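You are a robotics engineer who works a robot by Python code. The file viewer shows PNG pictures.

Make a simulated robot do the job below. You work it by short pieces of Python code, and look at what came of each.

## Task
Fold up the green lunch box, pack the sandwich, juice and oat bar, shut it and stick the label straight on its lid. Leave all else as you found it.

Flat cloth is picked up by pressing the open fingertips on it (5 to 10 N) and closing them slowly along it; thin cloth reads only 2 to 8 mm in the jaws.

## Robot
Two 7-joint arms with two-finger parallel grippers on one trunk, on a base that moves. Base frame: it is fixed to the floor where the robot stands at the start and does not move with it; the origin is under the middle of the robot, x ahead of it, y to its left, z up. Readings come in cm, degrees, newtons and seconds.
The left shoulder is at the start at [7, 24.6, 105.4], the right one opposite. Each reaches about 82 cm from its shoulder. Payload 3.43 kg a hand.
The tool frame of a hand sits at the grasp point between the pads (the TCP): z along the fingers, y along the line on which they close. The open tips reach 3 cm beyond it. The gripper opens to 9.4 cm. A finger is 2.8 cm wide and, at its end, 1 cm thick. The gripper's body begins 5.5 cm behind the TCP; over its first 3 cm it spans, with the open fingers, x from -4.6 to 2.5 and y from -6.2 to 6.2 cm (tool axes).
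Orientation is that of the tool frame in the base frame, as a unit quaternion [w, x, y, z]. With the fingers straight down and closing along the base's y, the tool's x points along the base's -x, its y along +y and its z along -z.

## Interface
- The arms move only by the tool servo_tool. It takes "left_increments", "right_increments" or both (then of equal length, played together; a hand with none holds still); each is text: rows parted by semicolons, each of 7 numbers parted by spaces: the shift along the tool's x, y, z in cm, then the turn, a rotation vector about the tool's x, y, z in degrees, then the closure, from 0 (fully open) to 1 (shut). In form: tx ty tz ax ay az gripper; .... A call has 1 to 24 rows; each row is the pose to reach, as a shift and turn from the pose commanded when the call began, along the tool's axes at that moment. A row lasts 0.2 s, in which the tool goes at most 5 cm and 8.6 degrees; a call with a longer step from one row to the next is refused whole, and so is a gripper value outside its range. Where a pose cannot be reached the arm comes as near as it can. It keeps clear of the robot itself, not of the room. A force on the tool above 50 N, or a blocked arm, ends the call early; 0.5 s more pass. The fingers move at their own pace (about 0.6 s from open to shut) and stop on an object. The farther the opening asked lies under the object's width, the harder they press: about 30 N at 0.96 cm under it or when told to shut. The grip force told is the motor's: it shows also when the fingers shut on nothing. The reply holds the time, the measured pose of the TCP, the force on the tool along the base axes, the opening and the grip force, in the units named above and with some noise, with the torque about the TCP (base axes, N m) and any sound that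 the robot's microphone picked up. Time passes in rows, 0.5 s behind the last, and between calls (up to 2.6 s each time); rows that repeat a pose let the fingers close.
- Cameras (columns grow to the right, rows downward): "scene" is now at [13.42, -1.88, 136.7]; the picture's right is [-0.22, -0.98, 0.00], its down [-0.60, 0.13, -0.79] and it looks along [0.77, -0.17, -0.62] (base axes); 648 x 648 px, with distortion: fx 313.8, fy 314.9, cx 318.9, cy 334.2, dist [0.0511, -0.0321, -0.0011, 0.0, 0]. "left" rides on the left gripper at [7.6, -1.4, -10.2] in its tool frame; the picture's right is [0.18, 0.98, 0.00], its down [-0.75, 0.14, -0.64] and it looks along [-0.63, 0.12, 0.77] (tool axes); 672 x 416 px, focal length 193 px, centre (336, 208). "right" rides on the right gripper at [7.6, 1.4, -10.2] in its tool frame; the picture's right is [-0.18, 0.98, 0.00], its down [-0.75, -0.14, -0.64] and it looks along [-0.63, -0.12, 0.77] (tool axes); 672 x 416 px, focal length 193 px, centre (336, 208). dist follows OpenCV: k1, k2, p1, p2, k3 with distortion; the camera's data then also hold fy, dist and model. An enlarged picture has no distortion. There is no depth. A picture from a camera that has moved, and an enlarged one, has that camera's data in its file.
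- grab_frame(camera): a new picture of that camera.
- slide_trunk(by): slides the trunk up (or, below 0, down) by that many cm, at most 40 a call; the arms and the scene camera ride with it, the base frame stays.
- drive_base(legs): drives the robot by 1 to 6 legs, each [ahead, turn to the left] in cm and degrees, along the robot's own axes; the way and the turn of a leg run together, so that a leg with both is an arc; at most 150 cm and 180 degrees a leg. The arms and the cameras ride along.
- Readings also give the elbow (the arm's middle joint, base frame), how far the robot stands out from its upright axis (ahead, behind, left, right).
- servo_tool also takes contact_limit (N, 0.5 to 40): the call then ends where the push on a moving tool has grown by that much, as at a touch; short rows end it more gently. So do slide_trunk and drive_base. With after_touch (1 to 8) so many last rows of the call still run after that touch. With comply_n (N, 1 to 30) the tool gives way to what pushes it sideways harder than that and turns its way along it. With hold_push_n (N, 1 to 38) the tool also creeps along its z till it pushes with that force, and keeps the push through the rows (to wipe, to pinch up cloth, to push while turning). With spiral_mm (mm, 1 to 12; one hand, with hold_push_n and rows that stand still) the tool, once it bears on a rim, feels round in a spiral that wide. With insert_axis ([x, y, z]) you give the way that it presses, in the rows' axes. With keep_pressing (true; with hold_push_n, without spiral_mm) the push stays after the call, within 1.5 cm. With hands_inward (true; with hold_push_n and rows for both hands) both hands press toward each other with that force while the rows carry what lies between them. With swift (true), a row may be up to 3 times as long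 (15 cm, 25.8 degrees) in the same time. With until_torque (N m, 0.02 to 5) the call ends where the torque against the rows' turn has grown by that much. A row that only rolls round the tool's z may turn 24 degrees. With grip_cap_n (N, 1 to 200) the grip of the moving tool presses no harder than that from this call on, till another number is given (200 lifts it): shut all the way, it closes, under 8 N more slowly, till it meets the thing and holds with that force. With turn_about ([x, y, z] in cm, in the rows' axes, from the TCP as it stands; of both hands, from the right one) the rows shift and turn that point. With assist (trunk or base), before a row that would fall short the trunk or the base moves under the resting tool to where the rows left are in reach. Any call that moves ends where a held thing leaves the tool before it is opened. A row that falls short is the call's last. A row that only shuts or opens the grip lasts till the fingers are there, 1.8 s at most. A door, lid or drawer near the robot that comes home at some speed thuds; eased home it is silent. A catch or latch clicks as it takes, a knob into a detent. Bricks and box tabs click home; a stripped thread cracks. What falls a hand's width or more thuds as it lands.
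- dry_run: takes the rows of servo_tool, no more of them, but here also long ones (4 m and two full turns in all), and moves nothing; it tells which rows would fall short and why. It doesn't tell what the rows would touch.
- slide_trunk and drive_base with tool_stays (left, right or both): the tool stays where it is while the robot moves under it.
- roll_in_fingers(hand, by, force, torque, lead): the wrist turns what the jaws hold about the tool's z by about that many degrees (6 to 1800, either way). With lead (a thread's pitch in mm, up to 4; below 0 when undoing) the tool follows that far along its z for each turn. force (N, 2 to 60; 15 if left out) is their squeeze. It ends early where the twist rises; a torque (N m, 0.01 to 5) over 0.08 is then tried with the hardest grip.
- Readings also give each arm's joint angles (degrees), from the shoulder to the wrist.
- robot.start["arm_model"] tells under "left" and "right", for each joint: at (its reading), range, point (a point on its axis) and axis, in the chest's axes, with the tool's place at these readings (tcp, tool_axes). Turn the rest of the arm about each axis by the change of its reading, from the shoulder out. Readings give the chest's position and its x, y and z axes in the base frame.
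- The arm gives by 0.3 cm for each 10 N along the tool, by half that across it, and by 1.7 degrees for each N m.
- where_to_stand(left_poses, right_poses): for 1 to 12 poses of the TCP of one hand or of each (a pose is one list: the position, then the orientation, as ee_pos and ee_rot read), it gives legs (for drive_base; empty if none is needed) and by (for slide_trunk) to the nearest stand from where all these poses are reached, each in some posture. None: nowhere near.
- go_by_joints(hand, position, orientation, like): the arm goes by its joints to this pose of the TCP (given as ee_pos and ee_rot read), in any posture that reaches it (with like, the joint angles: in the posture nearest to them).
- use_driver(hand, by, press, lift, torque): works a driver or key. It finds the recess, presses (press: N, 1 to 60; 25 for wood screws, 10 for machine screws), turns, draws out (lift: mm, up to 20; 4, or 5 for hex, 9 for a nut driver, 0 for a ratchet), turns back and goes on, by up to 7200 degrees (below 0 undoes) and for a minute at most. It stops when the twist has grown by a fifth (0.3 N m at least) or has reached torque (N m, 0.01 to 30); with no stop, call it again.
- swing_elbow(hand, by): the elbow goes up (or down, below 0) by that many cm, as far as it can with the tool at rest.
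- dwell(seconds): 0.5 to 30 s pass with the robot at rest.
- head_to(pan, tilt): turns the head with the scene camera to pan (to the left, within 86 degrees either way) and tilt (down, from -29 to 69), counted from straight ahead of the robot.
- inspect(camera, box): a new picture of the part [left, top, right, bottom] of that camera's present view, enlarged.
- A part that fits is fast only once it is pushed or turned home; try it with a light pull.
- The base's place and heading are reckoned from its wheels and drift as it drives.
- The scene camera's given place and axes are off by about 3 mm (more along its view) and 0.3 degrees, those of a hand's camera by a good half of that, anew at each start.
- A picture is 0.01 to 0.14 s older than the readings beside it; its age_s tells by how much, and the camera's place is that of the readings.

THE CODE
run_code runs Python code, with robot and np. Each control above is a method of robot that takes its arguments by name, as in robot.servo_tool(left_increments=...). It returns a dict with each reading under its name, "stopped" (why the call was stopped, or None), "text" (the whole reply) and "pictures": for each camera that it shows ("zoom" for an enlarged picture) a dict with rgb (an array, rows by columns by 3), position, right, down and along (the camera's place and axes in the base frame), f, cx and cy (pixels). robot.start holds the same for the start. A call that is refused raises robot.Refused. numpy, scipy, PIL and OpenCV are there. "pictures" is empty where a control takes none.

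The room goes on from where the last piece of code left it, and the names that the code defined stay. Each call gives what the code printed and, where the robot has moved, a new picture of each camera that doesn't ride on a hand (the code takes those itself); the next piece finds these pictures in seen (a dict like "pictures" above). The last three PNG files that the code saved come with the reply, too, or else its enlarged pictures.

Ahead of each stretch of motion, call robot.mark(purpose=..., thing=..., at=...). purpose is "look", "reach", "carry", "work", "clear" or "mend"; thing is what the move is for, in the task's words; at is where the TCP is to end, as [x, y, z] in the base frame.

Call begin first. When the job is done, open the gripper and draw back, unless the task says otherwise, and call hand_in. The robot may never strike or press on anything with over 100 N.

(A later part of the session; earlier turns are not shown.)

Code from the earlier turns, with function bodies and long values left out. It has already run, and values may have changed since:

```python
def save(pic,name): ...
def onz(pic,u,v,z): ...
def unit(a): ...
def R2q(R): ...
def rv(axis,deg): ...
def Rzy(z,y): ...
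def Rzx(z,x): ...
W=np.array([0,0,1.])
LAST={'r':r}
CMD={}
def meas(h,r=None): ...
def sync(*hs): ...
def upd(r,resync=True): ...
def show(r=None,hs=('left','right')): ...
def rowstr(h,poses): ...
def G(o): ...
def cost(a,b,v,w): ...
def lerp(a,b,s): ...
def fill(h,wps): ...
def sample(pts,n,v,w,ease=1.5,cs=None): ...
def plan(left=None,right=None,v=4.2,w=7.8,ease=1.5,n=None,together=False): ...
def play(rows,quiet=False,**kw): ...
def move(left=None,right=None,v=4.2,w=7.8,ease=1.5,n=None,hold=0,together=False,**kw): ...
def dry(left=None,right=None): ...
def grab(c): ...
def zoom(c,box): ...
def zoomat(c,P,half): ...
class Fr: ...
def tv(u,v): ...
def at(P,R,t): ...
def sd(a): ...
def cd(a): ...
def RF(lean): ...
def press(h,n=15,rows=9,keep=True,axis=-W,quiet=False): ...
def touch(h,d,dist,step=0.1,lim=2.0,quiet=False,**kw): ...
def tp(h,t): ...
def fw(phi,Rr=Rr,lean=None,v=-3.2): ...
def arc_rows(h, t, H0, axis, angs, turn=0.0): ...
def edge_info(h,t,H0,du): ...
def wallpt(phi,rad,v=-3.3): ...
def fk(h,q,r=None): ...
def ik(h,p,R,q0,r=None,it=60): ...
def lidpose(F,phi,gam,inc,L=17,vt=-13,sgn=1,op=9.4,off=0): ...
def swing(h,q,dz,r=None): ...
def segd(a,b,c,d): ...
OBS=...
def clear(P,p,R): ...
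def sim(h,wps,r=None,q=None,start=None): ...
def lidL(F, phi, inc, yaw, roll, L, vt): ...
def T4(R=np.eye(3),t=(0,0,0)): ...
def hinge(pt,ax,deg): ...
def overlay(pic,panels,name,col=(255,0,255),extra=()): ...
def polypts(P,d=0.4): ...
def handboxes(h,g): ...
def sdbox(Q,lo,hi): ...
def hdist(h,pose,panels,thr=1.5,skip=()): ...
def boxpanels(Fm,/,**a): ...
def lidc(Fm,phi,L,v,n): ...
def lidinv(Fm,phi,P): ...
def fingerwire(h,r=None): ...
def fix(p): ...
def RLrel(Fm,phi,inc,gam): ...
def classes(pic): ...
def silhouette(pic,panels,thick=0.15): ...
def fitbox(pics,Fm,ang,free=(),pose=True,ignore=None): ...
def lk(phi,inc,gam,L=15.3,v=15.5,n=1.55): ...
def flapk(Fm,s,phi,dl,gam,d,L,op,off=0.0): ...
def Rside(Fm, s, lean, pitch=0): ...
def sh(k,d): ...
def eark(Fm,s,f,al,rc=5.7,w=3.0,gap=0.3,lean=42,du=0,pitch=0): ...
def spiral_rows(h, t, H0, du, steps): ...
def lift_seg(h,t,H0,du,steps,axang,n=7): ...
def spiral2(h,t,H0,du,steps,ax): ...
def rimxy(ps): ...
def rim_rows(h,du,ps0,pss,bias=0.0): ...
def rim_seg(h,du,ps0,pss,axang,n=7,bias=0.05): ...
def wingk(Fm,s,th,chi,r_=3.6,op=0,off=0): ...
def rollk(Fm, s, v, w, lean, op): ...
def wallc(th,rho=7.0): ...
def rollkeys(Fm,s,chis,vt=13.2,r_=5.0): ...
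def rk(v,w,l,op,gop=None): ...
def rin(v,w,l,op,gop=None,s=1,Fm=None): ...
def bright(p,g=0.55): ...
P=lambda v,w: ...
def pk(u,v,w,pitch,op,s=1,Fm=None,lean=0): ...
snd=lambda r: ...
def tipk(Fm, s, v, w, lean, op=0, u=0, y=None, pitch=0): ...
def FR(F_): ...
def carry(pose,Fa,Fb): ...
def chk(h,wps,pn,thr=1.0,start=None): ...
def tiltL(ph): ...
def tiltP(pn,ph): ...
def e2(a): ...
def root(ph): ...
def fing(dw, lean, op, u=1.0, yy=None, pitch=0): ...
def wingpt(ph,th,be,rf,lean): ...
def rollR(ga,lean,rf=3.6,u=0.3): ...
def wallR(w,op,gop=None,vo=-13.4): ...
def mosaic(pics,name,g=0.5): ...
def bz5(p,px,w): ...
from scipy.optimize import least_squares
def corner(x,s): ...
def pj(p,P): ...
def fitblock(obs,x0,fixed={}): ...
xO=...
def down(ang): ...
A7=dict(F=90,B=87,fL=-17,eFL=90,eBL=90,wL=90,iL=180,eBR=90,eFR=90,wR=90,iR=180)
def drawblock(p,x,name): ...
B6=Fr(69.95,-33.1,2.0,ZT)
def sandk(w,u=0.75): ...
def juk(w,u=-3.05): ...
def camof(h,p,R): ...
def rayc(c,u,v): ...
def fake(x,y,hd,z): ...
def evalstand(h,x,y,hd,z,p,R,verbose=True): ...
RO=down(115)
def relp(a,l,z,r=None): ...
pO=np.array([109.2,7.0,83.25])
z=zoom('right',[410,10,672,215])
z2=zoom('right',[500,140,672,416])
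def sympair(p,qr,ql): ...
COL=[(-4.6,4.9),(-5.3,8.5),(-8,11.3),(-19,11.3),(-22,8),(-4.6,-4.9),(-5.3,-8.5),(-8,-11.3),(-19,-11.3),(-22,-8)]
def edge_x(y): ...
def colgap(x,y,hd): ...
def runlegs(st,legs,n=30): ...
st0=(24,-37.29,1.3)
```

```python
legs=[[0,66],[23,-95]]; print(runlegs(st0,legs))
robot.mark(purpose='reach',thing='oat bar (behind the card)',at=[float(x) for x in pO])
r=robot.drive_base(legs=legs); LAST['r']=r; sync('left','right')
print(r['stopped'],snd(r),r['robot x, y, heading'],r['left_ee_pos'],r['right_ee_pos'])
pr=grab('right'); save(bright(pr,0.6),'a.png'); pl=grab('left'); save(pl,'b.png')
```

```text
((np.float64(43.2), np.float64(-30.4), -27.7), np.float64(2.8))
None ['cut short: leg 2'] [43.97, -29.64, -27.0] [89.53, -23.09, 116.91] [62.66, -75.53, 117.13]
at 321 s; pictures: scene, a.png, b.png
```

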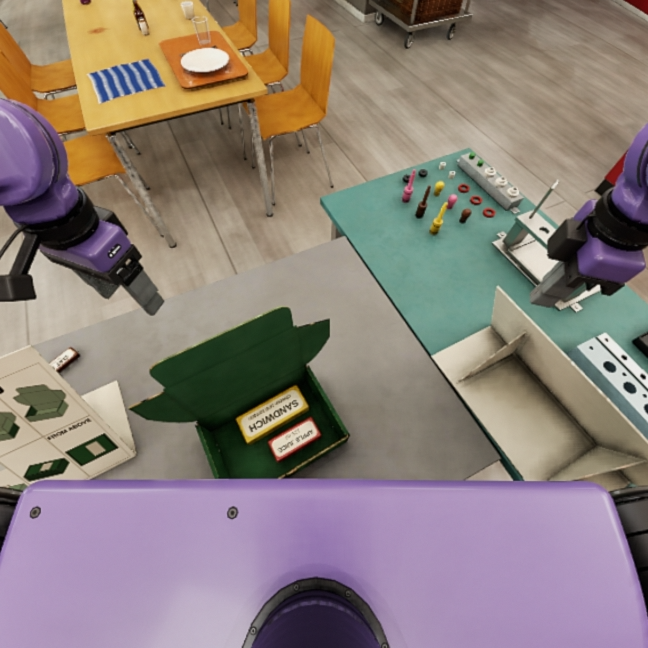

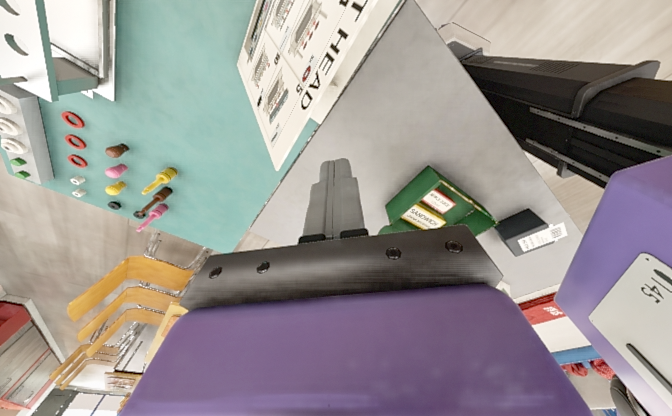

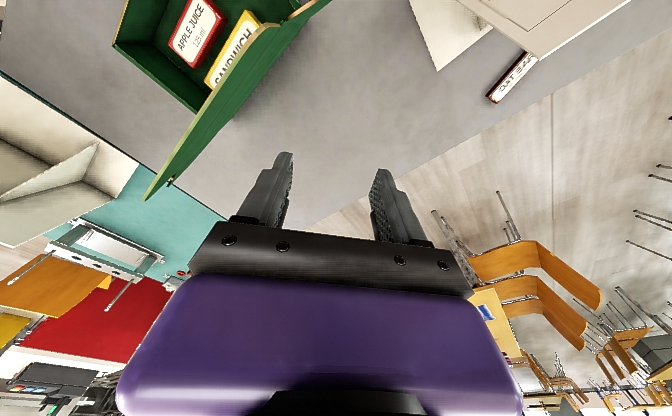

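```python
print(r['text'])
zO2=zoom('left',[450,20,580,120]); save(zO2,'a.png')
zc=fix(zoom('scene',[0,320,180,500])); save(zc,'b.png')
print('table edge',[np.round(onz(pr,*q,80),1) for q in [(430,22),(500,120),(560,203)]])
```

```text
time: 321.4
left_ee_pos: [89.53, -23.09, 116.91]
left_ee_rot: [0.002, 0.41, 0.912, 0.0]
left_force: [0.0, -0.6, -0.8]
left_moment: [0.03, -0.03, -0.01]
left_opening: 6.5
left_finger_force: 0.0
left_joint angles: [169.0, 58.8, 25.0, 128.8, -30.1, -95.4, 53.4]
left_elbow: [77.29, 7.83, 140.5]
right_ee_pos: [62.66, -75.53, 117.13]
right_ee_rot: [0.001, -0.397, 0.918, -0.001]
right_force: [-0.1, 0.8, -0.7]
right_moment: [-0.04, 0.03, -0.01]
right_opening: 0.02
right_finger_force: 0.1
right_joint angles: [163.4, 78.4, 33.5, 126.9, -31.2, -118.3, 9.1]
right_elbow: [30.05, -81.59, 131.39]
trunk travel left (down, up): [-83.1, 0.9]
robot x, y, heading: [43.97, -29.64, -27.0]
stands out: [43.1, 27.2, 56.7, 60.0]
chest position: [43.78, -29.72, 125.08]
chest axes: [[0.8914, -0.4532, -0.0002], [0.4532, 0.8914, 0.0001], [0.0001, -0.0002, 1.0]]
head pan, tilt: [0.0, 62.0]
cut short: leg 2
table edge [array([ 44.1, -68.7,  80. ]), array([ 44.7, -41.8,  80. ]), array([45.4, -1.3, 80. ])]
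at 321 s; pictures: a.png, b.png
```

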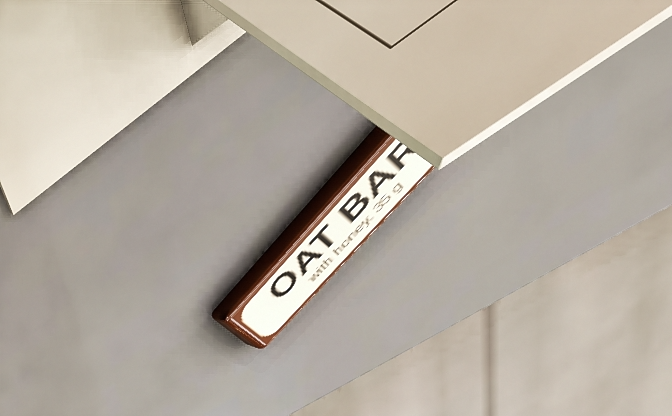

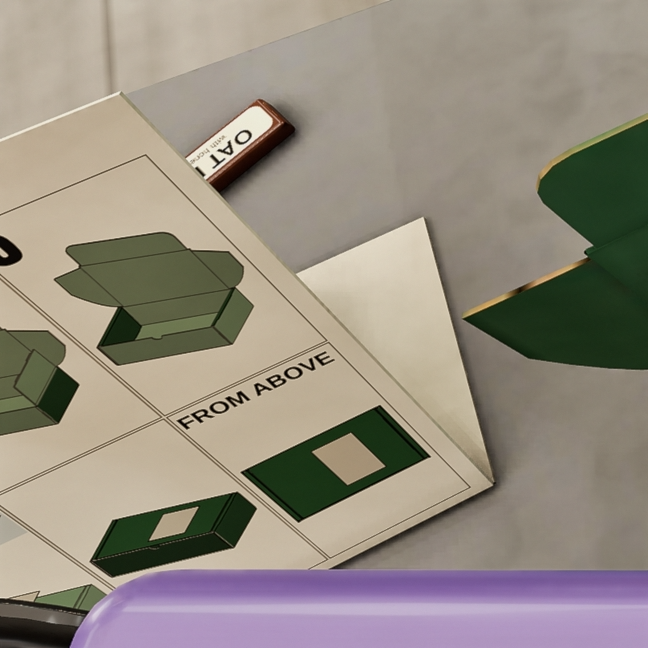

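```python
def tri2(obs):
    A=np.zeros((3,3)); b=np.zeros(3)
    for p,q in obs:
        d=unit(np.array(p['along'])+np.array(p['right'])*(q[0]-p['cx'])/p['f']+np.array(p['down'])*(q[1]-p['cy'])/p['f']); M=np.eye(3)-np.outer(d,d); A+=M; b+=M@np.array(p['position'])
    return np.linalg.solve(A,b)
print('top corner',tri2([(zc,(121,93)),(zO2,(440,168))]))
print('plate corner',onz(zc,424,217,80.3),onz(zO2,14,214,80.3),'front corner',onz(zc,494,484,80.2),'gusset foot',onz(zO2,192,44,80.3),onz(zO2,240,16,80.3))
xOa=fitblock([(zc,(-1,1,1),(262,98)),(zc,(-1,-1,1),(285,121)),(zc,(-1,-1,0),(297,131))],xO,{3:10.2})
xOb=fitblock([(zO2,(-1,1,1),(264,351)),(zO2,(-1,-1,1),(226,321)),(zO2,(-1,-1,0),(210,314))],xO,{3:10.2})
print(onz(zO2,390,135,81.5),onz(zO2,432,172,81.5),onz(zO2,377,127,80))
pOa=np.array([109.2,7.0,83.25])
ROl=rv(np.array([cd(25),sd(25),0]),10)@RO
wl=[(np.array([100,-8,116.]),down(122),G(6.5)),(np.array([108.5,4,106.]),RO,G(6.5)),(pOa+9*W,ROl,G(6.5)),(pOa,ROl,G(6.5))]
q=sim('left',wl)
print(dry(left=wl)['text'])
```

```text
top corner [ 93.56  -5.62 108.33]
plate corner [99.22 -3.87 80.3 ] [98.56 -4.45 80.3 ] front corner [79.96 -4.39 80.2 ] gusset foot [97.24  3.68 80.3 ] [97.54  5.49 80.3 ]
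[109.31   8.22 113.46  10.2    2.88   1.38] rms 0.6
[108.33   7.46 114.7   10.2    3.     1.41] rms 0.4
[105.49   9.41  81.5 ] [108.2   10.79  81.5 ] [105.52   9.87  80.  ]
left p [100.  -8. 116.] err 0.02 q [ 169   93   29  112  -34 -138   42] elb [ 76.59  13.74 124.65] wr [100.    -8.   134.98] (np.float64(15.6), 'hand', 'cardside')
left p [108.5   4.  106. ] err 0.02 q [ 169   95   16   86  -57 -116   -4] elb [ 76.45  13.72 122.69] wr [108.5    4.   124.99] (np.float64(12.7), 'hand', 'cardtop')
left p [109.2    7.    92.25] err 0.02 q [125  70  15  74 -52 -73 -26] elb [ 82.5    8.51 128.79] wr [110.6    4.01 110.96] (np.float64(10.6), 'cam', 'cardtop')
left p [109.2    7.    83.25] err 0.00 q [ 99  62  24  62 -44 -58 -35] elb [ 85.8    4.57 124.59] wr [110.6    4.01 101.96] (np.float64(6.4), 'fore', 'cardtop')
every row is in reach
every row is in reach
at 321 s; pictures: scene
```

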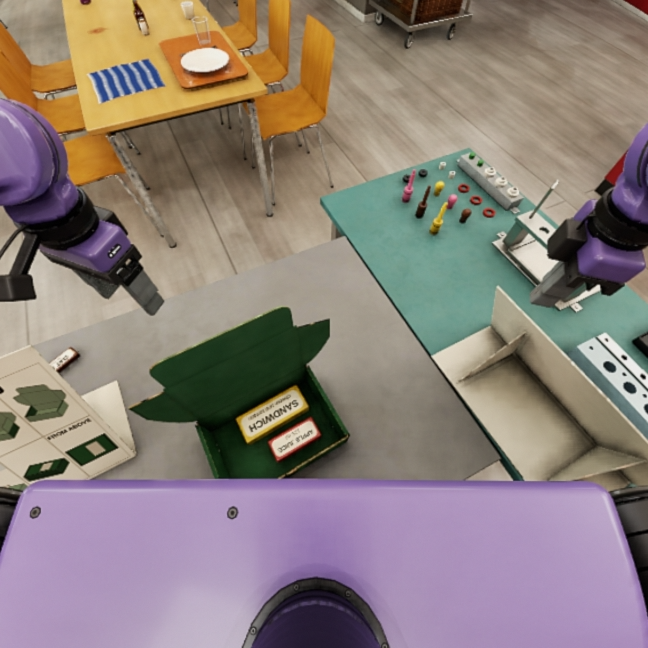

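```python
OBS0=dict(OBS)
OBS['cardtop']=(np.array([94.7,-4.5,107.2]),np.array([94.3,38,107.2])); OBS['cardside']=(np.array([80,-4.4,80.]),np.array([94.7,-4.5,107.2]))
RO=down(114.5); ROl=rv(np.array([cd(24.5),sd(24.5),0]),10)@RO
pOa=np.array([108.3,7.7,83.25])
wl=[(np.array([101,-7,114.5]),down(121),G(6.5)),(np.array([107.8,4.5,105.]),RO,G(6.5)),(pOa+12*W+np.array([0.5,-1,0]),ROl,G(6.5))]
q=sim('left',wl+[(pOa,ROl,G(6.5))])
r=move(left=wl); print(snd(r))
def clearnow(h):
    q=np.array(LAST['r'][h+'_joint angles']); p,R,P,_=fk(h,q); return clear(P,p,R),np.round(P[3],1),np.round(P[5],1)
print(clearnow('left'))
pl=grab('left'); drawblock(pl,xOb,'a.png')
q=sim('left',[(pOa+5*W,ROl,G(6.5)),(pOa,ROl,G(6.5))])
```

```text
left p [101.   -7.  114.5] err 0.02 q [ 169   94   27  110  -38 -136   38] elb [ 76.47  13.79 123.8 ] wr [101.    -7.   133.49] (np.float64(14.5), 'hand', 'cardside')
left p [107.8   4.5 105. ] err 0.02 q [ 169  101   20   88  -60 -121   -3] elb [ 75.77  13.71 119.93] wr [107.8    4.5  123.99] (np.float64(12.6), 'hand', 'cardtop')
left p [108.8    6.7   95.25] err 12.04 q [ 169  109    0   81  -76 -120   -7] elb [ 74.58  12.97 115.31] wr [106.15   5.73 106.45] (np.float64(2.5), 'fore', 'cardtop')
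left p [108.3    7.7   83.25] err 15.19 q [ 169  124    0   70  -97 -108  -20] elb [ 71.89  10.54 108.63] wr [102.48   8.34  94.95] (np.float64(0.7), 'fore', 'cardtop')
t 324.8 stopped: None ["left joints allow a turn about the tool's z of: [150.0, -250.0]"]
  left p [108.6    6.67  95.35] F [ 0.4 -0.1  0.5] M [-0.03  0.   -0.02] open 6.5 gf 0.1 elb [ 80.7   10.74 128.01] q [132  78  20  78 -58 -84 -20]
[]
((np.float64(11.8), 'cam', 'cardtop'), array([ 80.3,  10.8, 128. ]), array([110. ,   3.7, 114.1]))
left p [108.3    7.7   88.25] err 0.00 q [113  71  23  71 -54 -68 -28] elb [ 82.89   8.35 126.89] wr [109.67   4.7  106.96] (np.float64(8.8), 'fore', 'cardtop')
left p [108.3    7.7   83.25] err 0.00 q [ 99  65  27  64 -49 -59 -34] elb [ 84.93   5.83 124.63] wr [109.67   4.7  101.96] (np.float64(6.4), 'fore', 'cardtop')
at 325 s; pictures: scene, a.png
```

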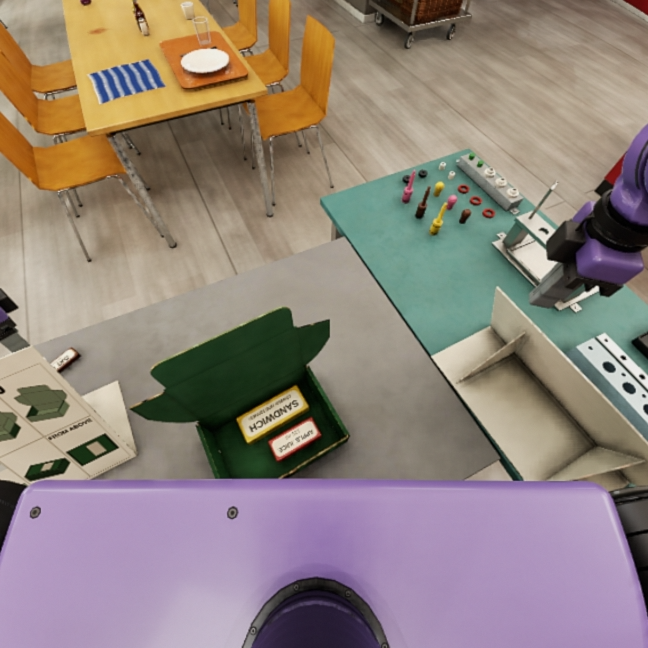

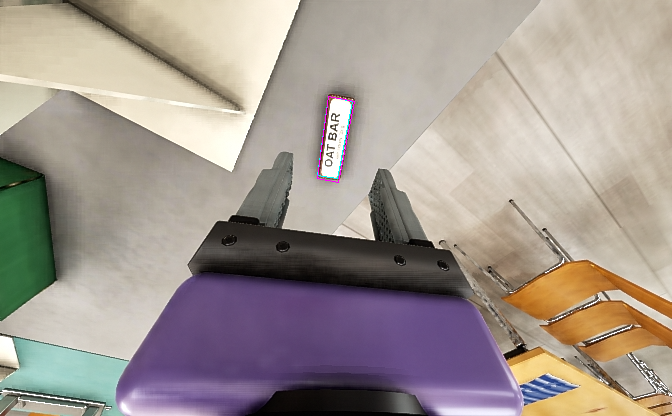

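```python
r=robot.swing_elbow(hand='left',by=7); LAST['r']=r; print(r['stopped'],snd(r),r['left_elbow'],r['left_joint angles'],r['left_ee_pos'])
print(clearnow('left'))
zO3=zoom('left',[270,85,400,195]); save(zO3,'a.png')
q=sim('left',[(pOa+5*W,ROl,G(6.5)),(pOa,ROl,G(6.5))])
```

```text
None [] [83.39, 4.75, 134.43] [137.9, 56.1, -9.5, 78.4, -35.1, -63.4, -34.9] [108.58, 6.68, 95.34]
((np.float64(11.7), 'cam', 'cardtop'), array([ 83.4,   5. , 134.6]), array([110. ,   3.8, 114.1]))
left p [108.3    7.7   88.25] err 0.00 q [120  58   0  72 -36 -56 -39] elb [ 85.29   4.38 130.05] wr [109.67   4.7  106.96] (np.float64(10.2), 'fore', 'cardtop')
left p [108.3    7.7   83.25] err 0.00 q [105  57   9  65 -34 -52 -42] elb [ 86.56   3.05 126.27] wr [109.67   4.7  101.96] (np.float64(7.3), 'fore', 'cardtop')
at 326 s; pictures: scene, a.png
```

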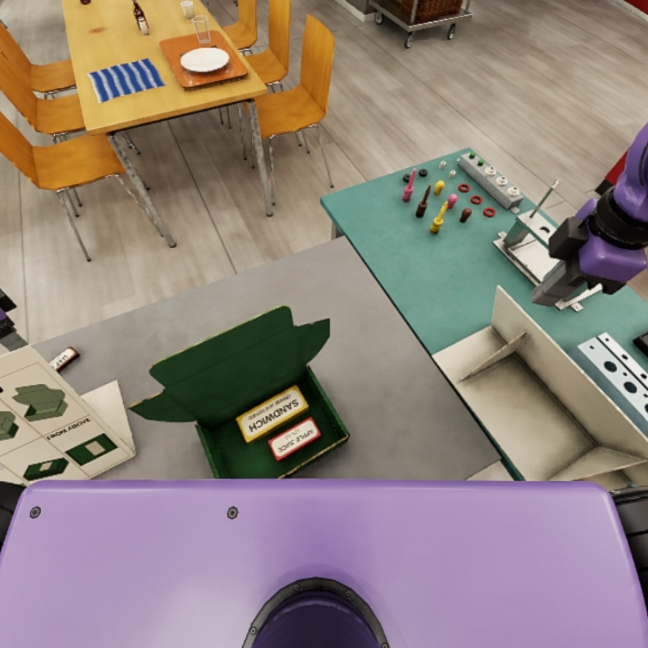

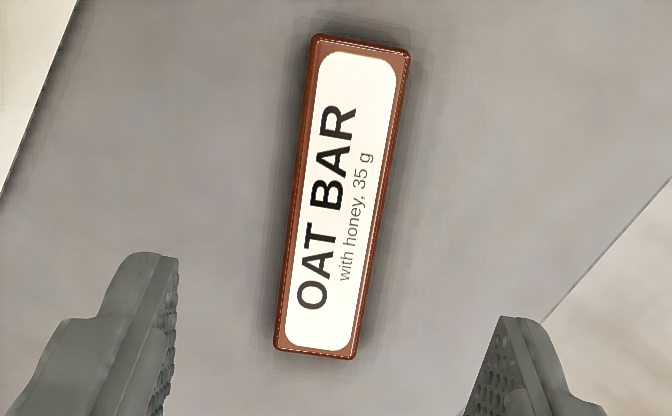

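```python
xO3=fitblock([(zO3,(1,-1,1),(313,38)),(zO3,(1,1,1),(410,55)),(zO3,(-1,1,1),(355,360)),(zO3,(-1,-1,1),(276,349))],xOb,{5:1.4})
RO=down(xO3[2]); ROl=rv(np.array([cd(xO3[2]-90),sd(xO3[2]-90),0]),10)@RO
pOa=np.array([xO3[0],xO3[1],83.45])
r=move(left=[(pOa+4*W,ROl,G(5.6))],v=2.8); c=clearnow('left'); print(c)
q=sim('left',[(pOa,ROl,G(5.6))]); p_,R_,P_,_=fk('left',q); cf=clear(P_,p_,R_)
if cf[0]>6.5:
    r=move(left=[(pOa,ROl,G(5.6))],v=1.5,contact_limit=5); print(clearnow('left'),snd(r))
    if not r['stopped']:
        r=play({'left':[(pOa,ROl,1.0)]*2},grip_cap_n=10); print(snd(r))
pl=grab('left'); save(pl,'a.png')
```

```text
[108.31   7.73 115.97  10.03   2.98   1.4 ] rms 0.2
t 328.0 stopped: None ["left joints allow a turn about the tool's z of: [140.0, -260.0]"]
  left p [108.18   7.6   87.41] F [-0.2 -1.6  0. ] M [-0.01  0.    0.02] open 5.68 gf 0.2 elb [ 85.32   3.94 129.46] q [118  58   0  71 -34 -55 -38]
((np.float64(9.8), 'fore', 'cardtop'), array([ 85.6,   4. , 129.7]), array([109.6,   4.9, 106.3]))
left p [108.31   7.73  83.45] err 0.00 q [105  56   7  65 -32 -52 -41] elb [ 86.67   2.85 126.46] wr [109.76   4.77 102.16] (np.float64(7.5), 'fore', 'cardtop')
t 330.2 stopped: None ["left joints allow a turn about the tool's z of: [140.0, -260.0]"]
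  left p [108.24   7.67  83.44] F [0.1 0.4 0.4] M [0.   0.02 0.03] open 5.68 gf 0.1 elb [ 86.6    2.59 126.53] q [106  56   7  65 -32 -51 -42]
((np.float64(7.5), 'fore', 'cardtop'), array([ 86.7,   2.9, 126.6]), array([109.6,   4.9, 102.2])) []
t 334.2 stopped: None ["left joints allow a turn about the tool's z of: [140.0, -260.0]"]
  left p [108.27   7.7   83.49] F [-0.1 -0.3  0.2] M [ 0.03 -0.01  0.03] open 0.0 gf 0.0 elb [ 86.71   2.73 126.24] q [106  56   7  65 -32 -52 -42]
[]
at 334 s; pictures: scene, a.png
```

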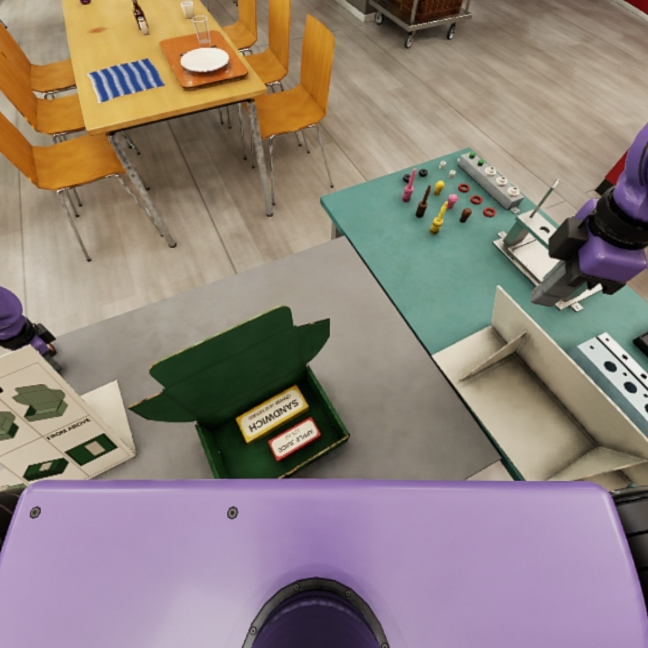

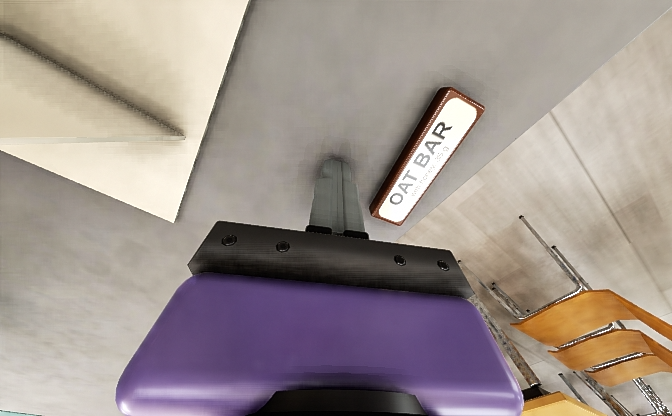

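```python
zO4=zoom('left',[300,70,560,240]); save(zO4,'a.png')
zc2=fix(zoom('scene',[0,290,130,420])); save(zc2,'b.png')
print(zO4['position'],zO3['position'])
print('plate corner now',onz(pl,175,222,80.3))
```

```text
[104.36  12.29  94.81] [104.83  11.49 106.86]
plate corner now [98.99 -3.7  80.3 ]
at 334 s; pictures: a.png, b.png
```

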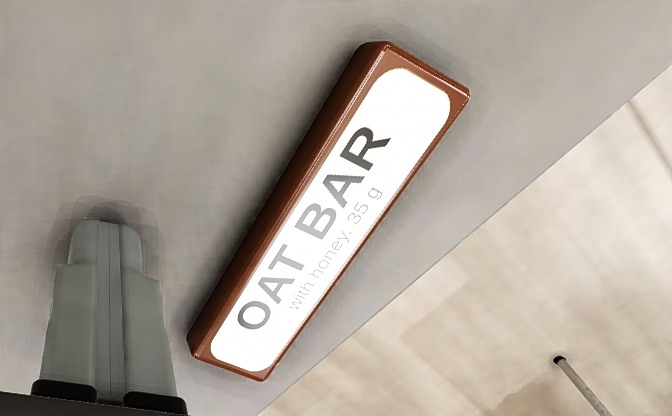

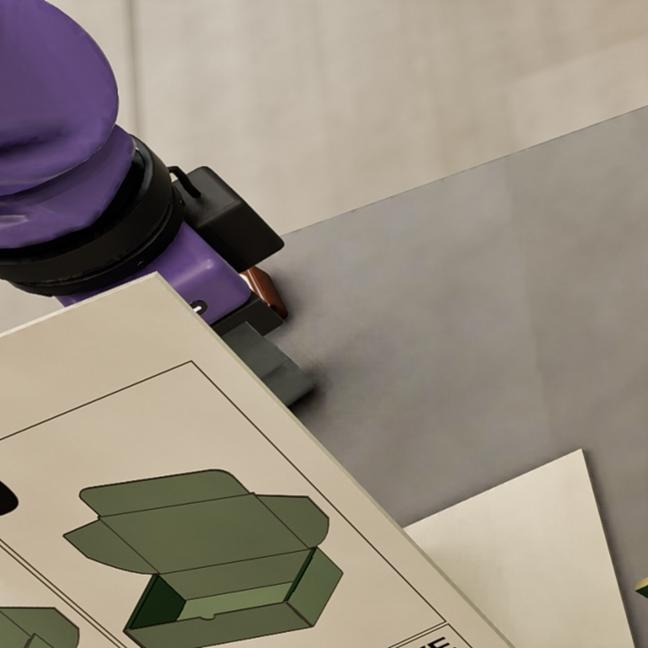

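```python
obs4=[(zO4,(1,-1,1),(387,44)),(zO4,(1,1,1),(472,93)),(zO4,(-1,1,1),(262,382)),(zO4,(-1,-1,1),(196,356)),(zO4,(1,-1,0),(360,43)),(zO4,(-1,-1,0),(185,337))]
xO4=fitblock(obs4,[113,10,112,10,3,1.4]); xO4b=fitblock(obs4[:4],[113,10,112,10,3,1.4],{5:1.4})
h3=106.86-81.4; h4=94.81-81.4
for i in (3,4):
    a,b=xO3[i]/h3,xO4b[i]/h4; dz=(a*h3-b*h4)/(b-a); print('top is lower by',round(dz,2),'size',round(a*(h3+dz),2))
print('far edge',[np.round(onz(zO4,*q,80),1) for q in [(262,412),(470,245),(668,70)]])
print('tips in scene',onz(zc2,315,386,80.3), tp('left',[-1.4,0,3]))
print([np.round(corner(xO4,s),1) for s in ((-1,1,0),(1,1,0))])
```

```text
[112.42  12.51 103.16   9.87   2.77   1.36] rms 1.1
[112.41  12.52 103.25   9.81   2.73   1.4 ] rms 0.7
top is lower by 0.65 size 10.29
top is lower by 2.79 size 3.3
far edge [array([117. ,   6.5,  80. ]), array([117.6,  15.6,  80. ]), array([117.5,  21.9,  80. ])]
tips in scene [108.49   7.21  80.3 ] [108.64   6.92  80.29]
[array([114.9,   8. ,  80. ]), array([112.6,  17.6,  80. ])]
at 334 s; pictures: none, as the robot has not moved
```

```python
cam=np.array(zO4['position']); c_=np.array([xO4b[0],xO4b[1],81.4]); c_=cam+(c_-cam)*(h4+0.5)/h4; print(c_)
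RO=down(xO4[2]); ROl=rv(np.array([cd(xO4[2]-90),sd(xO4[2]-90),0]),10)@RO
pOb=np.array([c_[0],c_[1],83.0])-0.3*np.array([cd(xO4[2]),sd(xO4[2]),0])
p,R=CMD['left']
wl=[(p+2.4*W,R,G(1.0)),(pOb+3.6*W,ROl,G(6.0))]
q=sim('left',wl+[(pOb-0.5*W,ROl,G(6))]); p_,R_,P_,_=fk('left',q); cf=clear(P_,p_,R_)
d=dry(left=wl+[(pOb-0.5*W,ROl,G(6))])
```

```text
[112.71  12.52  80.9 ]
left p [108.31   7.73  85.85] err 0.00 q [113  57   3  68 -33 -53 -40] elb [ 86.15   3.43 128.39] wr [109.76   4.77 104.56] (np.float64(8.9), 'fore', 'cardtop')
left p [112.78  12.23  86.6 ] err 0.01 q [ 98  58  16  48 -27 -61 -62] elb [ 86.52   3.18 124.38] wr [113.53   9.02 105.31] (np.float64(9.3), 'fore', 'cardtop')
left p [112.78  12.23  82.5 ] err 0.01 q [ 84  54  23  38 -20 -60 -66] elb [ 86.96   1.54 120.34] wr [113.53   9.02 101.21] (np.float64(6.2), 'fore', 'cardtop')
every row is in reach
at 334 s; pictures: scene
```

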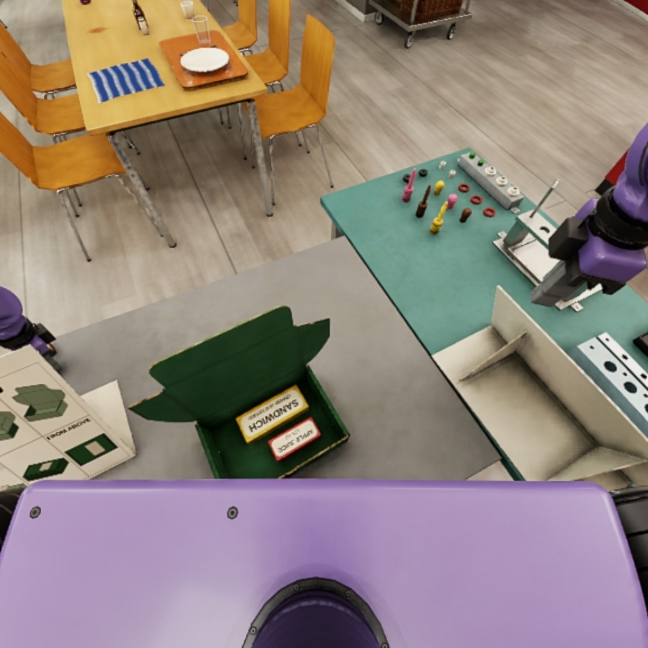

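```python
ax=np.array([cd(xO4[2]),sd(xO4[2]),0]); nx=np.array([cd(xO4[2]-90),sd(xO4[2]-90),0])
for le in (0,10,18,25):
    for off in (0,-1.5):
        R_=rv(nx,le)@RO; tip=np.array([c_[0],c_[1],79.7+1.4*sd(le)])+off*ax
        print(le,off,[float(v) for v in (lambda e:[e[0]]+e[1])(evalstand('left',43.97,-29.64,-27,125.1,tip-3*R_[:,2],R_))])
```

```text
0 0 [61.1, 5.6, 6.2, 6.6, 6.7, 6.6]
0 -1.5 [60.8, 6.0, 6.6, 7.0, 7.1, 6.9]
10 0 [60.5, 6.5, 7.1, 7.5, 7.6, 7.4]
10 -1.5 [60.4, 6.7, 7.4, 7.8, 7.9, 7.7]
18 0 [60.5, 6.5, 7.2, 7.6, 7.7, 7.4]
18 -1.5 [60.4, 6.8, 7.4, 7.8, 7.9, 7.6]
25 0 [60.7, 6.2, 6.8, 7.2, 7.2, 6.9]
25 -1.5 [60.7, 6.4, 7.0, 7.4, 7.4, 7.0]
at 334 s; pictures: none, as the robot has not moved
```

```python
robot.mark(purpose='mend',thing='oat bar',at=[float(x) for x in pOb])
r=move(left=wl,v=2.5); print(snd(r),clearnow('left'))
r=robot.swing_elbow(hand='left',by=2); LAST['r']=r; print(r['stopped'],clearnow('left'))
pl=grab('left'); xv=xO4b.copy(); drawblock(pl,xv,'a.png')
zO5=zoom('left',[220,60,460,240]); save(zO5,'b.png')
q=sim('left',[(pOb-0.4*W,ROl,G(6))])
```

```text
t 336.0 stopped: None ["left joints allow a turn about the tool's z of: [120.0, -260.0]"]
  left p [112.68  12.08  86.61] F [ 1.  -0.3  0.2] M [ 0.01 -0.01 -0.03] open 5.97 gf 0.1 elb [ 86.73   3.25 124.63] q [ 99  58  15  49 -26 -60 -61]
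[] ((np.float64(9.5), 'fore', 'cardtop'), array([ 86.6,   3.1, 124.7]), array([113.4,   8.9, 105.3]))
None ((np.float64(9.7), 'fore', 'cardtop'), array([ 87.1,   2.1, 125. ]), array([113.4,   8.7, 105.2]))
left p [112.78  12.23  82.6 ] err 0.01 q [ 83  52  19  37 -14 -59 -68] elb [ 87.26   0.75 120.52] wr [113.53   9.02 101.31] (np.float64(6.4), 'fore', 'cardtop')
at 337 s; pictures: scene, a.png, b.png
```

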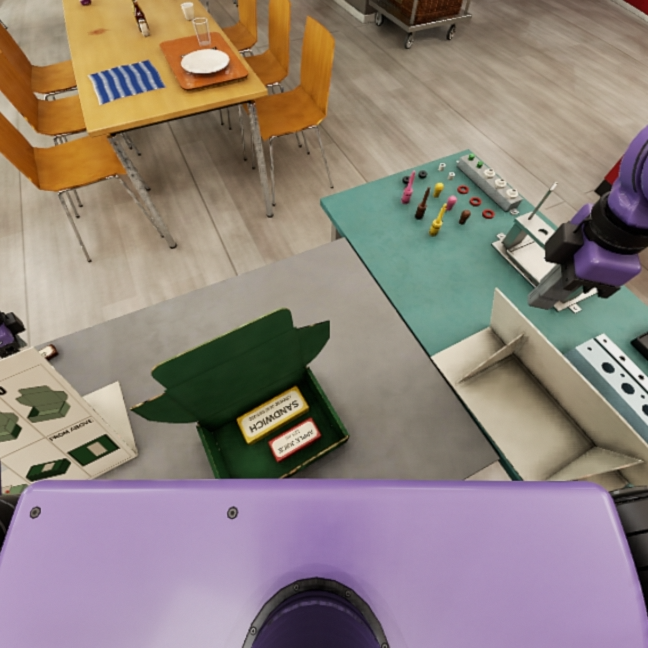

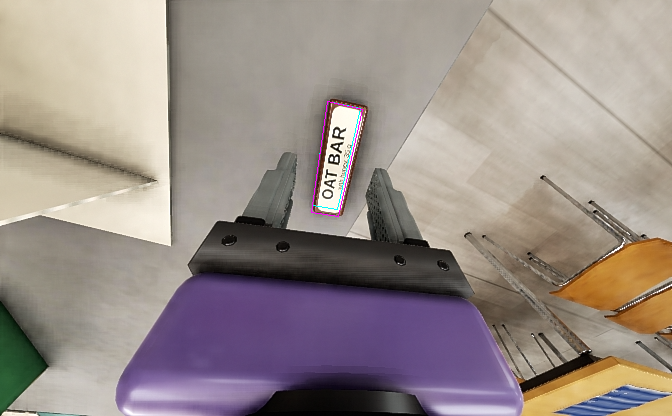

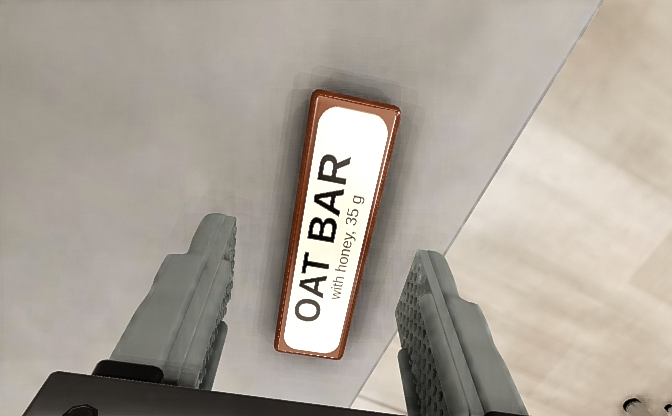

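```python
pts=[tri2([(zO4,a),(zO5,b)]) for a,b in (((387,44),(315,92)),((472,93),(402,109)),((262,382),(342,361)),((196,356),(277,351)))]
print(np.round(pts,2)); cc=np.mean(pts,0); ang=np.degrees(np.arctan2(*((pts[0]+pts[1]-pts[2]-pts[3])[[1,0]]))); print(cc,ang)
xO5=fitblock([(zO5,(1,-1,1),(315,92)),(zO5,(1,1,1),(402,109)),(zO5,(-1,1,1),(342,361)),(zO5,(-1,-1,1),(277,351))],xO4b,{5:cc[2]-80})
RO=down(xO5[2]); ROl=rv(np.array([cd(xO5[2]-90),sd(xO5[2]-90),0]),10)@RO
pOb=np.array([xO5[0],xO5[1],83.9])-0.3*np.array([cd(xO5[2]),sd(xO5[2]),0])
r=move(left=[(pOb+1.2*W,ROl,G(5.4)),(pOb,ROl,G(5.0))],v=1.3,contact_limit=4); print(clearnow('left'))
if not r['stopped']:
    r=touch('left',-W,1.6,step=0.12,lim=3); print(clearnow('left'), 'lowest tip corner',tp('left',[-1.4,0,3]))
pl=grab('left'); save(pl,'a.png')
```

```text
[[110.16  17.18  80.83]
 [113.1   17.93  80.63]
 [115.55   7.73  80.5 ]
 [112.55   7.26  80.81]]
[112.84  12.53  80.69] 103.5163518377221
[112.82  12.54 103.5   10.34   3.01   0.69] rms 0.4
t 339.0 stopped: None ["left joints allow a turn about the tool's z of: [110.0, -260.0]"]
  left p [112.72  12.39  83.99] F [-1.2 -0.4  0.8] M [ 0.   -0.03  0.02] open 5.13 gf 0.0 elb [ 87.08   1.19 122.37] q [ 88  54  16  41 -16 -59 -67]
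((np.float64(7.6), 'fore', 'cardtop'), array([ 87.3,   1.2, 122.1]), array([113.5,   9. , 102.6]))
t 341.5 stopped: stopped in row 10 (left hand): the force on the tool changed by as much as was asked; the commanded pose now lies on the row's line, as far along as the tool got ["left joints allow a turn about the tool's z of: [110.0, -260.0]", "stopped in row 10 (left hand): the force on the tool changed by as much as was asked; the commanded pose now lies on the row's line, as far along as the tool got"]
  left p [112.67  12.18  83.15] F [ 0.7 -0.4  0.6] M [ 0.   -0.03 -0.02] open 5.02 gf 0.0 elb [ 87.3    0.87 121.32] q [ 86  53  17  39 -15 -59 -67]
((np.float64(7.0), 'fore', 'cardtop'), array([ 87.3,   1. , 121.3]), array([113.5,   9. , 101.9])) lowest tip corner [112.87  11.35  79.95]
at 342 s; pictures: scene, a.png
```

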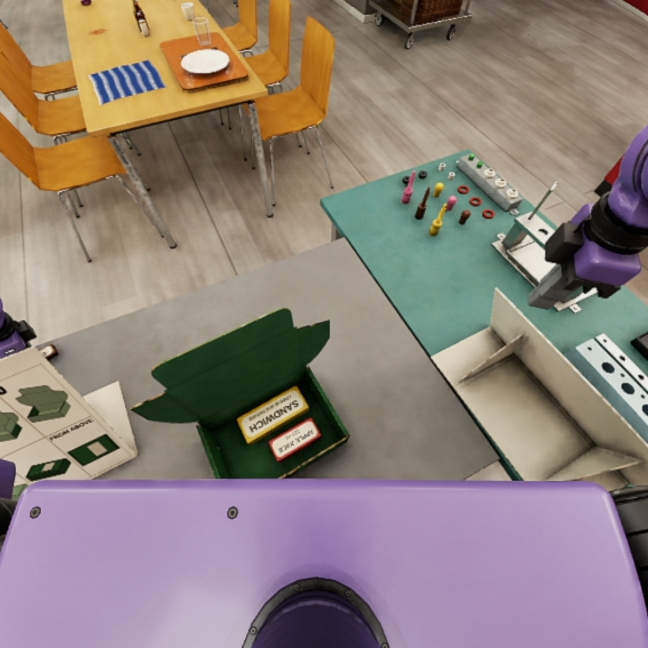

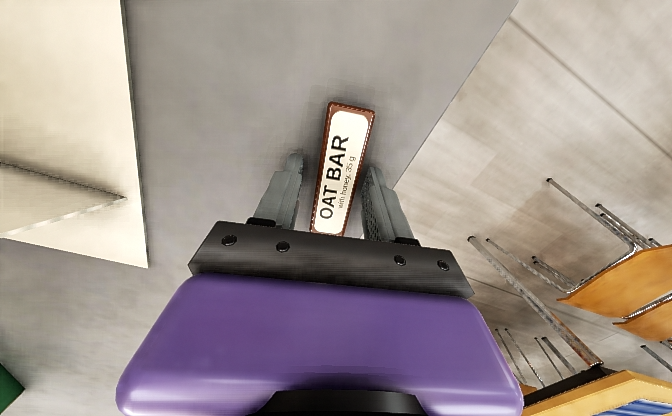

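```python
zO6=zoom('left',[240,85,440,240]); save(bright(zO6,0.8),'a.png')
p,R=meas('left')
for s in (-1,1):
    for x_ in (-1.4,1.4): print(s,x_,np.round(pj(zO6,p+R@np.array([x_,s*2.51,3]))))
```

```text
-1 -1.4 [238. 269.]
-1 1.4 [246. 184.]
1 -1.4 [396. 293.]
1 1.4 [422. 215.]
at 342 s; pictures: a.png
```

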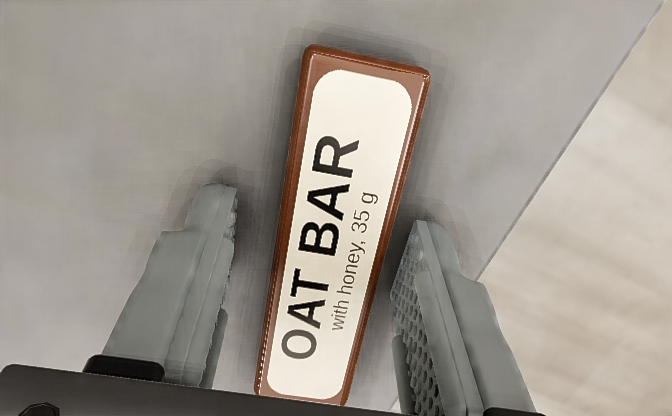

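```python
p,R=CMD['left']; p1=p+0.06*W+0.2*R[:,1]
r=play({'left':[(p1,R,G(o)) for o in (4.6,4.2,3.8,3.4,3.0,2.6,2.6,2.6)]},grip_cap_n=9); print(snd(r))
zO6=zoom('left',[240,85,440,240]); save(bright(zO6,0.8),'a.png')
```

```text
t 343.8 stopped: None ["left joints allow a turn about the tool's z of: [110.0, -260.0]"]
  left p [112.83  12.42  83.38] F [-0.1 -0.8  1.2] M [ 0.02 -0.02  0.02] open 3.15 gf 8.6 elb [ 87.36   0.92 120.95] q [ 85  53  17  38 -14 -60 -68]
[]
at 344 s; pictures: scene, a.png
```

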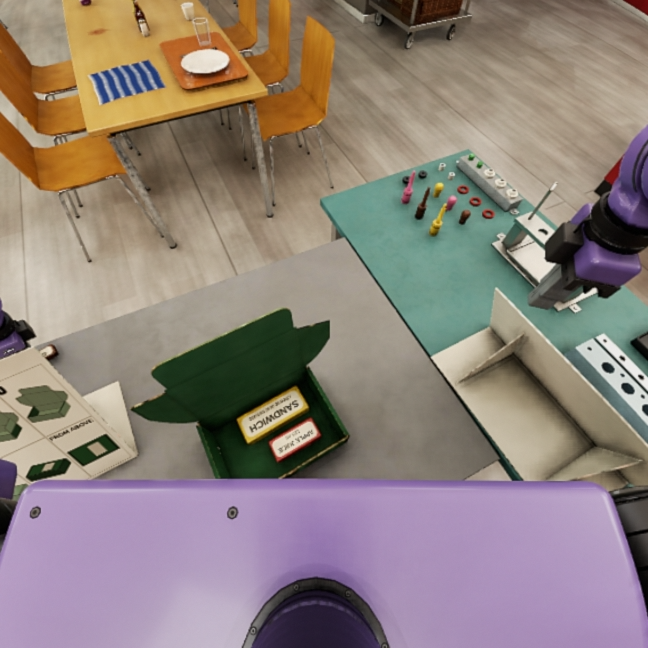

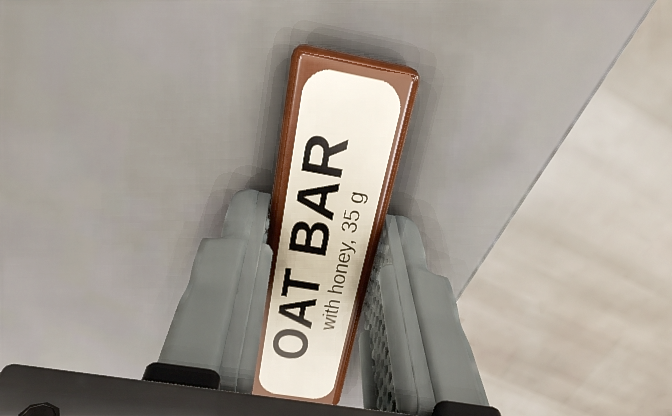

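```python
def leanR(a,le=10): return rv(np.array([cd(a-90),sd(a-90),0]),le)@down(a)
sync('left'); p,R=CMD['left']; gO=G(2.6)
BARREL=(R.T@(np.array([xO5[0],xO5[1],80.0])+0.0-p))   # bar's bottom centre in the tool frame
print(BARREL)
wl=[(p+np.array([-0.7,-0.7,4]),R,gO),(np.array([110,7.5,97.]),leanR(108),gO),(np.array([107.5,3,107.5]),leanR(116),gO),(np.array([100,-8,116.]),leanR(132),gO),(np.array([89.5,-20,118.]),leanR(153),gO)]
d=dry(left=wl)
robot.mark(purpose='carry',thing='oat bar',at=[float(x) for x in B6(-0.4,8.3,3.5)])
r=move(left=wl[:2],v=2.6); print(snd(r),clearnow('left'))
zO7=zoom('left',[240,85,440,240]); save(bright(zO7,0.8),'a.png')
```

```text
[-0.47  0.02  3.35]
every row is in reach
t 346.0 stopped: None ["left joints allow a turn about the tool's z of: [140.0, -260.0]"]
  left p [109.99   7.62  96.9 ] F [-0.4  0.2  0.3] M [-0.01  0.    0.01] open 3.15 gf 8.6 elb [ 84.07   3.36 135.94] q [136  52 -12  75 -28 -61 -47]
[] ((np.float64(13.8), 'cam', 'cardtop'), array([ 84.3,   3.2, 135.9]), array([111. ,   4.4, 115.6]))
at 346 s; pictures: scene, a.png
```

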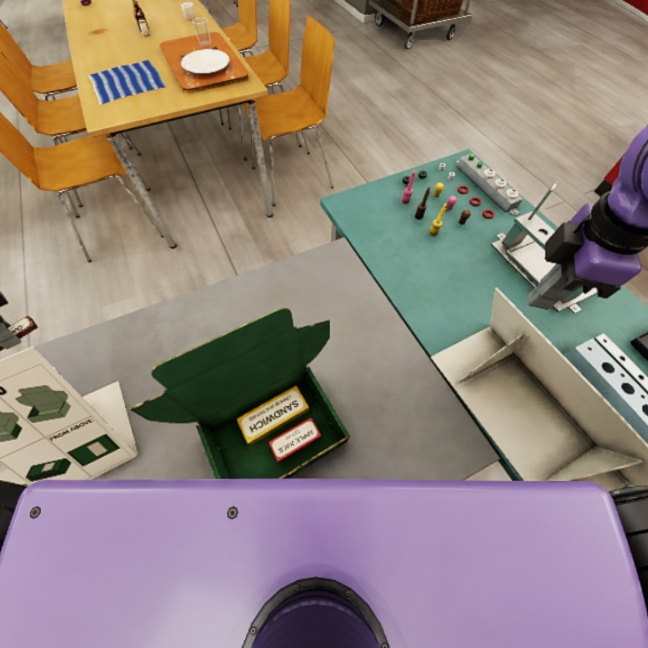

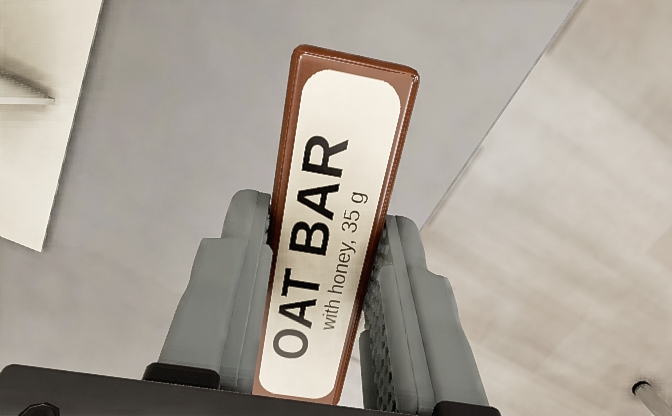

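```python
r=move(left=wl[2:]); print(snd(r),clearnow('left'))
legs=[[-20.7,29]]; print(runlegs((43.97,-29.64,-27.0),legs))
if r['left_opening']>2.9 and not r['stopped']:
    r=robot.drive_base(legs=legs); LAST['r']=r; sync('left','right')
    print(r['stopped'],snd(r),r['robot x, y, heading'],r['left_ee_pos'],r['right_ee_pos'],r['left_opening'])
    pz=fix(zoomat('scene',B6(3,0,10),150))
    A8=dict(A7,B=86,fL=-15)
    B7,a7=fitbox(pz,B6,A8,free=('B','lid','fR','fL','tuck')); overlay(pz,boxpanels(B7,**a7),'a.png')
```

```text
t 350.5 stopped: None ["left joints allow a turn about the tool's z of: [280.0, -100.0]"]
  left p [ 89.52 -20.05 118.01] F [ 0.   0.4 -0.5] M [-0.02 -0.01  0.01] open 3.15 gf 8.0 elb [ 80.12   9.46 134.48] q [ 150   71   46  124  -19 -123   90]
[] ((np.float64(23.2), 'hand', 'cardside'), array([ 80. ,   9.4, 134.2]), array([ 92.4, -21.7, 136.6]))
((np.float64(24.0), np.float64(-25.2), 2.0), np.float64(3.1))
None [] [23.55, -25.27, 1.8] [59.02, 5.19, 117.84] [62.47, -56.1, 117.01] 3.15
fit [ 69.61 -32.79] 2.59 {'F': 90.0, 'B': 85.6, 'fL': -15.8, 'eFL': 90.0, 'eBL': 90.0, 'wL': 90.0, 'iL': 180.0, 'eBR': 90.0, 'eFR': 90.0, 'wR': 90.0, 'iR': 180.0, 'lid': 1.1, 'fR': -1.5, 'tuck': -0.8} 8774 12200
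at 353 s; pictures: scene, a.png
```

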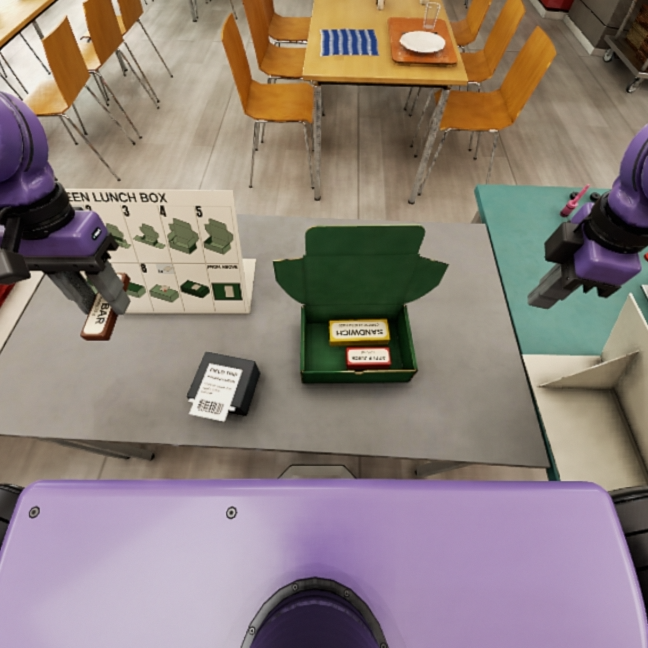

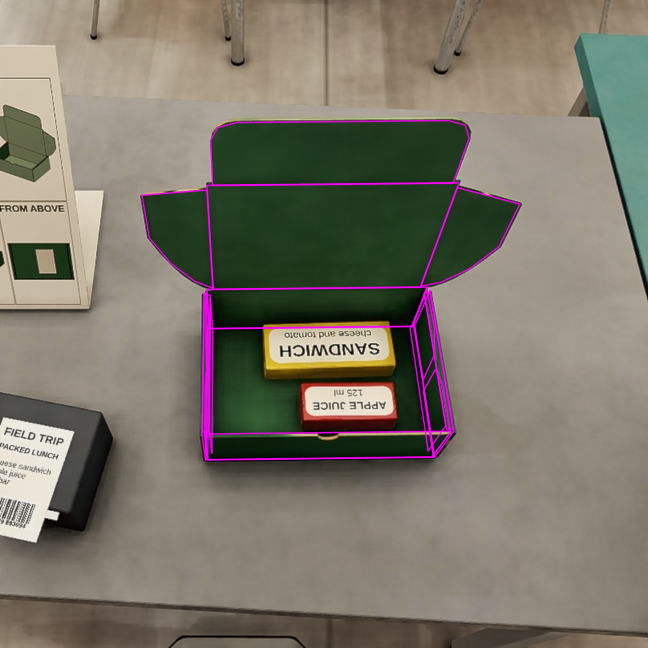

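```python
zb=fix(zoomat('scene',B7(0,2,3),60)); save(bright(zb,0.7),'a.png')
RB=leanR(B7.ang+180)
def bark(u,v,w): return (at(B7(u,v,w),RB,BARREL),RB,gO)
pn7={k:v for k,v in boxpanels(B7,**a7).items() if k in('F','B','lid','fL','fR','tuck','rL','rR','iL')}
wl=[bark(-3.5,14,17),bark(-0.8,8.4,10),bark(-0.5,8.3,5)]
chk('left',wl+[bark(-0.5,8.3,0.25)],pn7,1.5); q=sim('left',wl+[bark(-0.5,8.3,0.25)]); d=dry(left=wl+[bark(-0.5,8.3,0.25)])
```

```text
0 {}
1 {}
2 {('f+', 'iL'): 1.47, ('f+', 'rL'): 1.47, ('k+', 'iL'): 1.1, ('k+', 'rL'): 1.1}
3 {('k+', 'iL'): 0.97, ('k+', 'rL'): 0.97, ('f+', 'table'): 0.43, ('f-', 'table'): 0.43, ('body', 'iL'): 0.5, ('body', 'rL'): 0.5, ('lump', 'iL'): 1.1, ('lump', 'rL'): 1.1}
left p [ 65.6  -18.98 100.38] err 0.00 q [110  21  58 103 -43 -78  91] elb [ 56.3    8.6  133.81] wr [ 68.88 -18.83 119.09] (np.float64(21.2), 'hand', 'disp1')
left p [ 68.55 -24.45  93.38] err 0.00 q [ 99   8  57  85 -46 -75  88] elb [ 58.74   2.04 128.29] wr [ 71.83 -24.3  112.09] (np.float64(19.8), 'hand', 'disp1')
left p [ 68.85 -24.54  88.38] err 0.00 q [ 92   5  55  79 -49 -71  85] elb [ 58.94   0.79 124.96] wr [ 72.14 -24.39 107.09] (np.float64(17.5), 'hand', 'disp1')
left p [ 68.85 -24.54  83.63] err 0.00 q [ 86   3  54  73 -53 -68  82] elb [ 58.71  -0.44 121.67] wr [ 72.14 -24.39 102.34] (np.float64(16.3), 'hand', 'disp1')
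every row is in reach
at 353 s; pictures: scene, a.png
```

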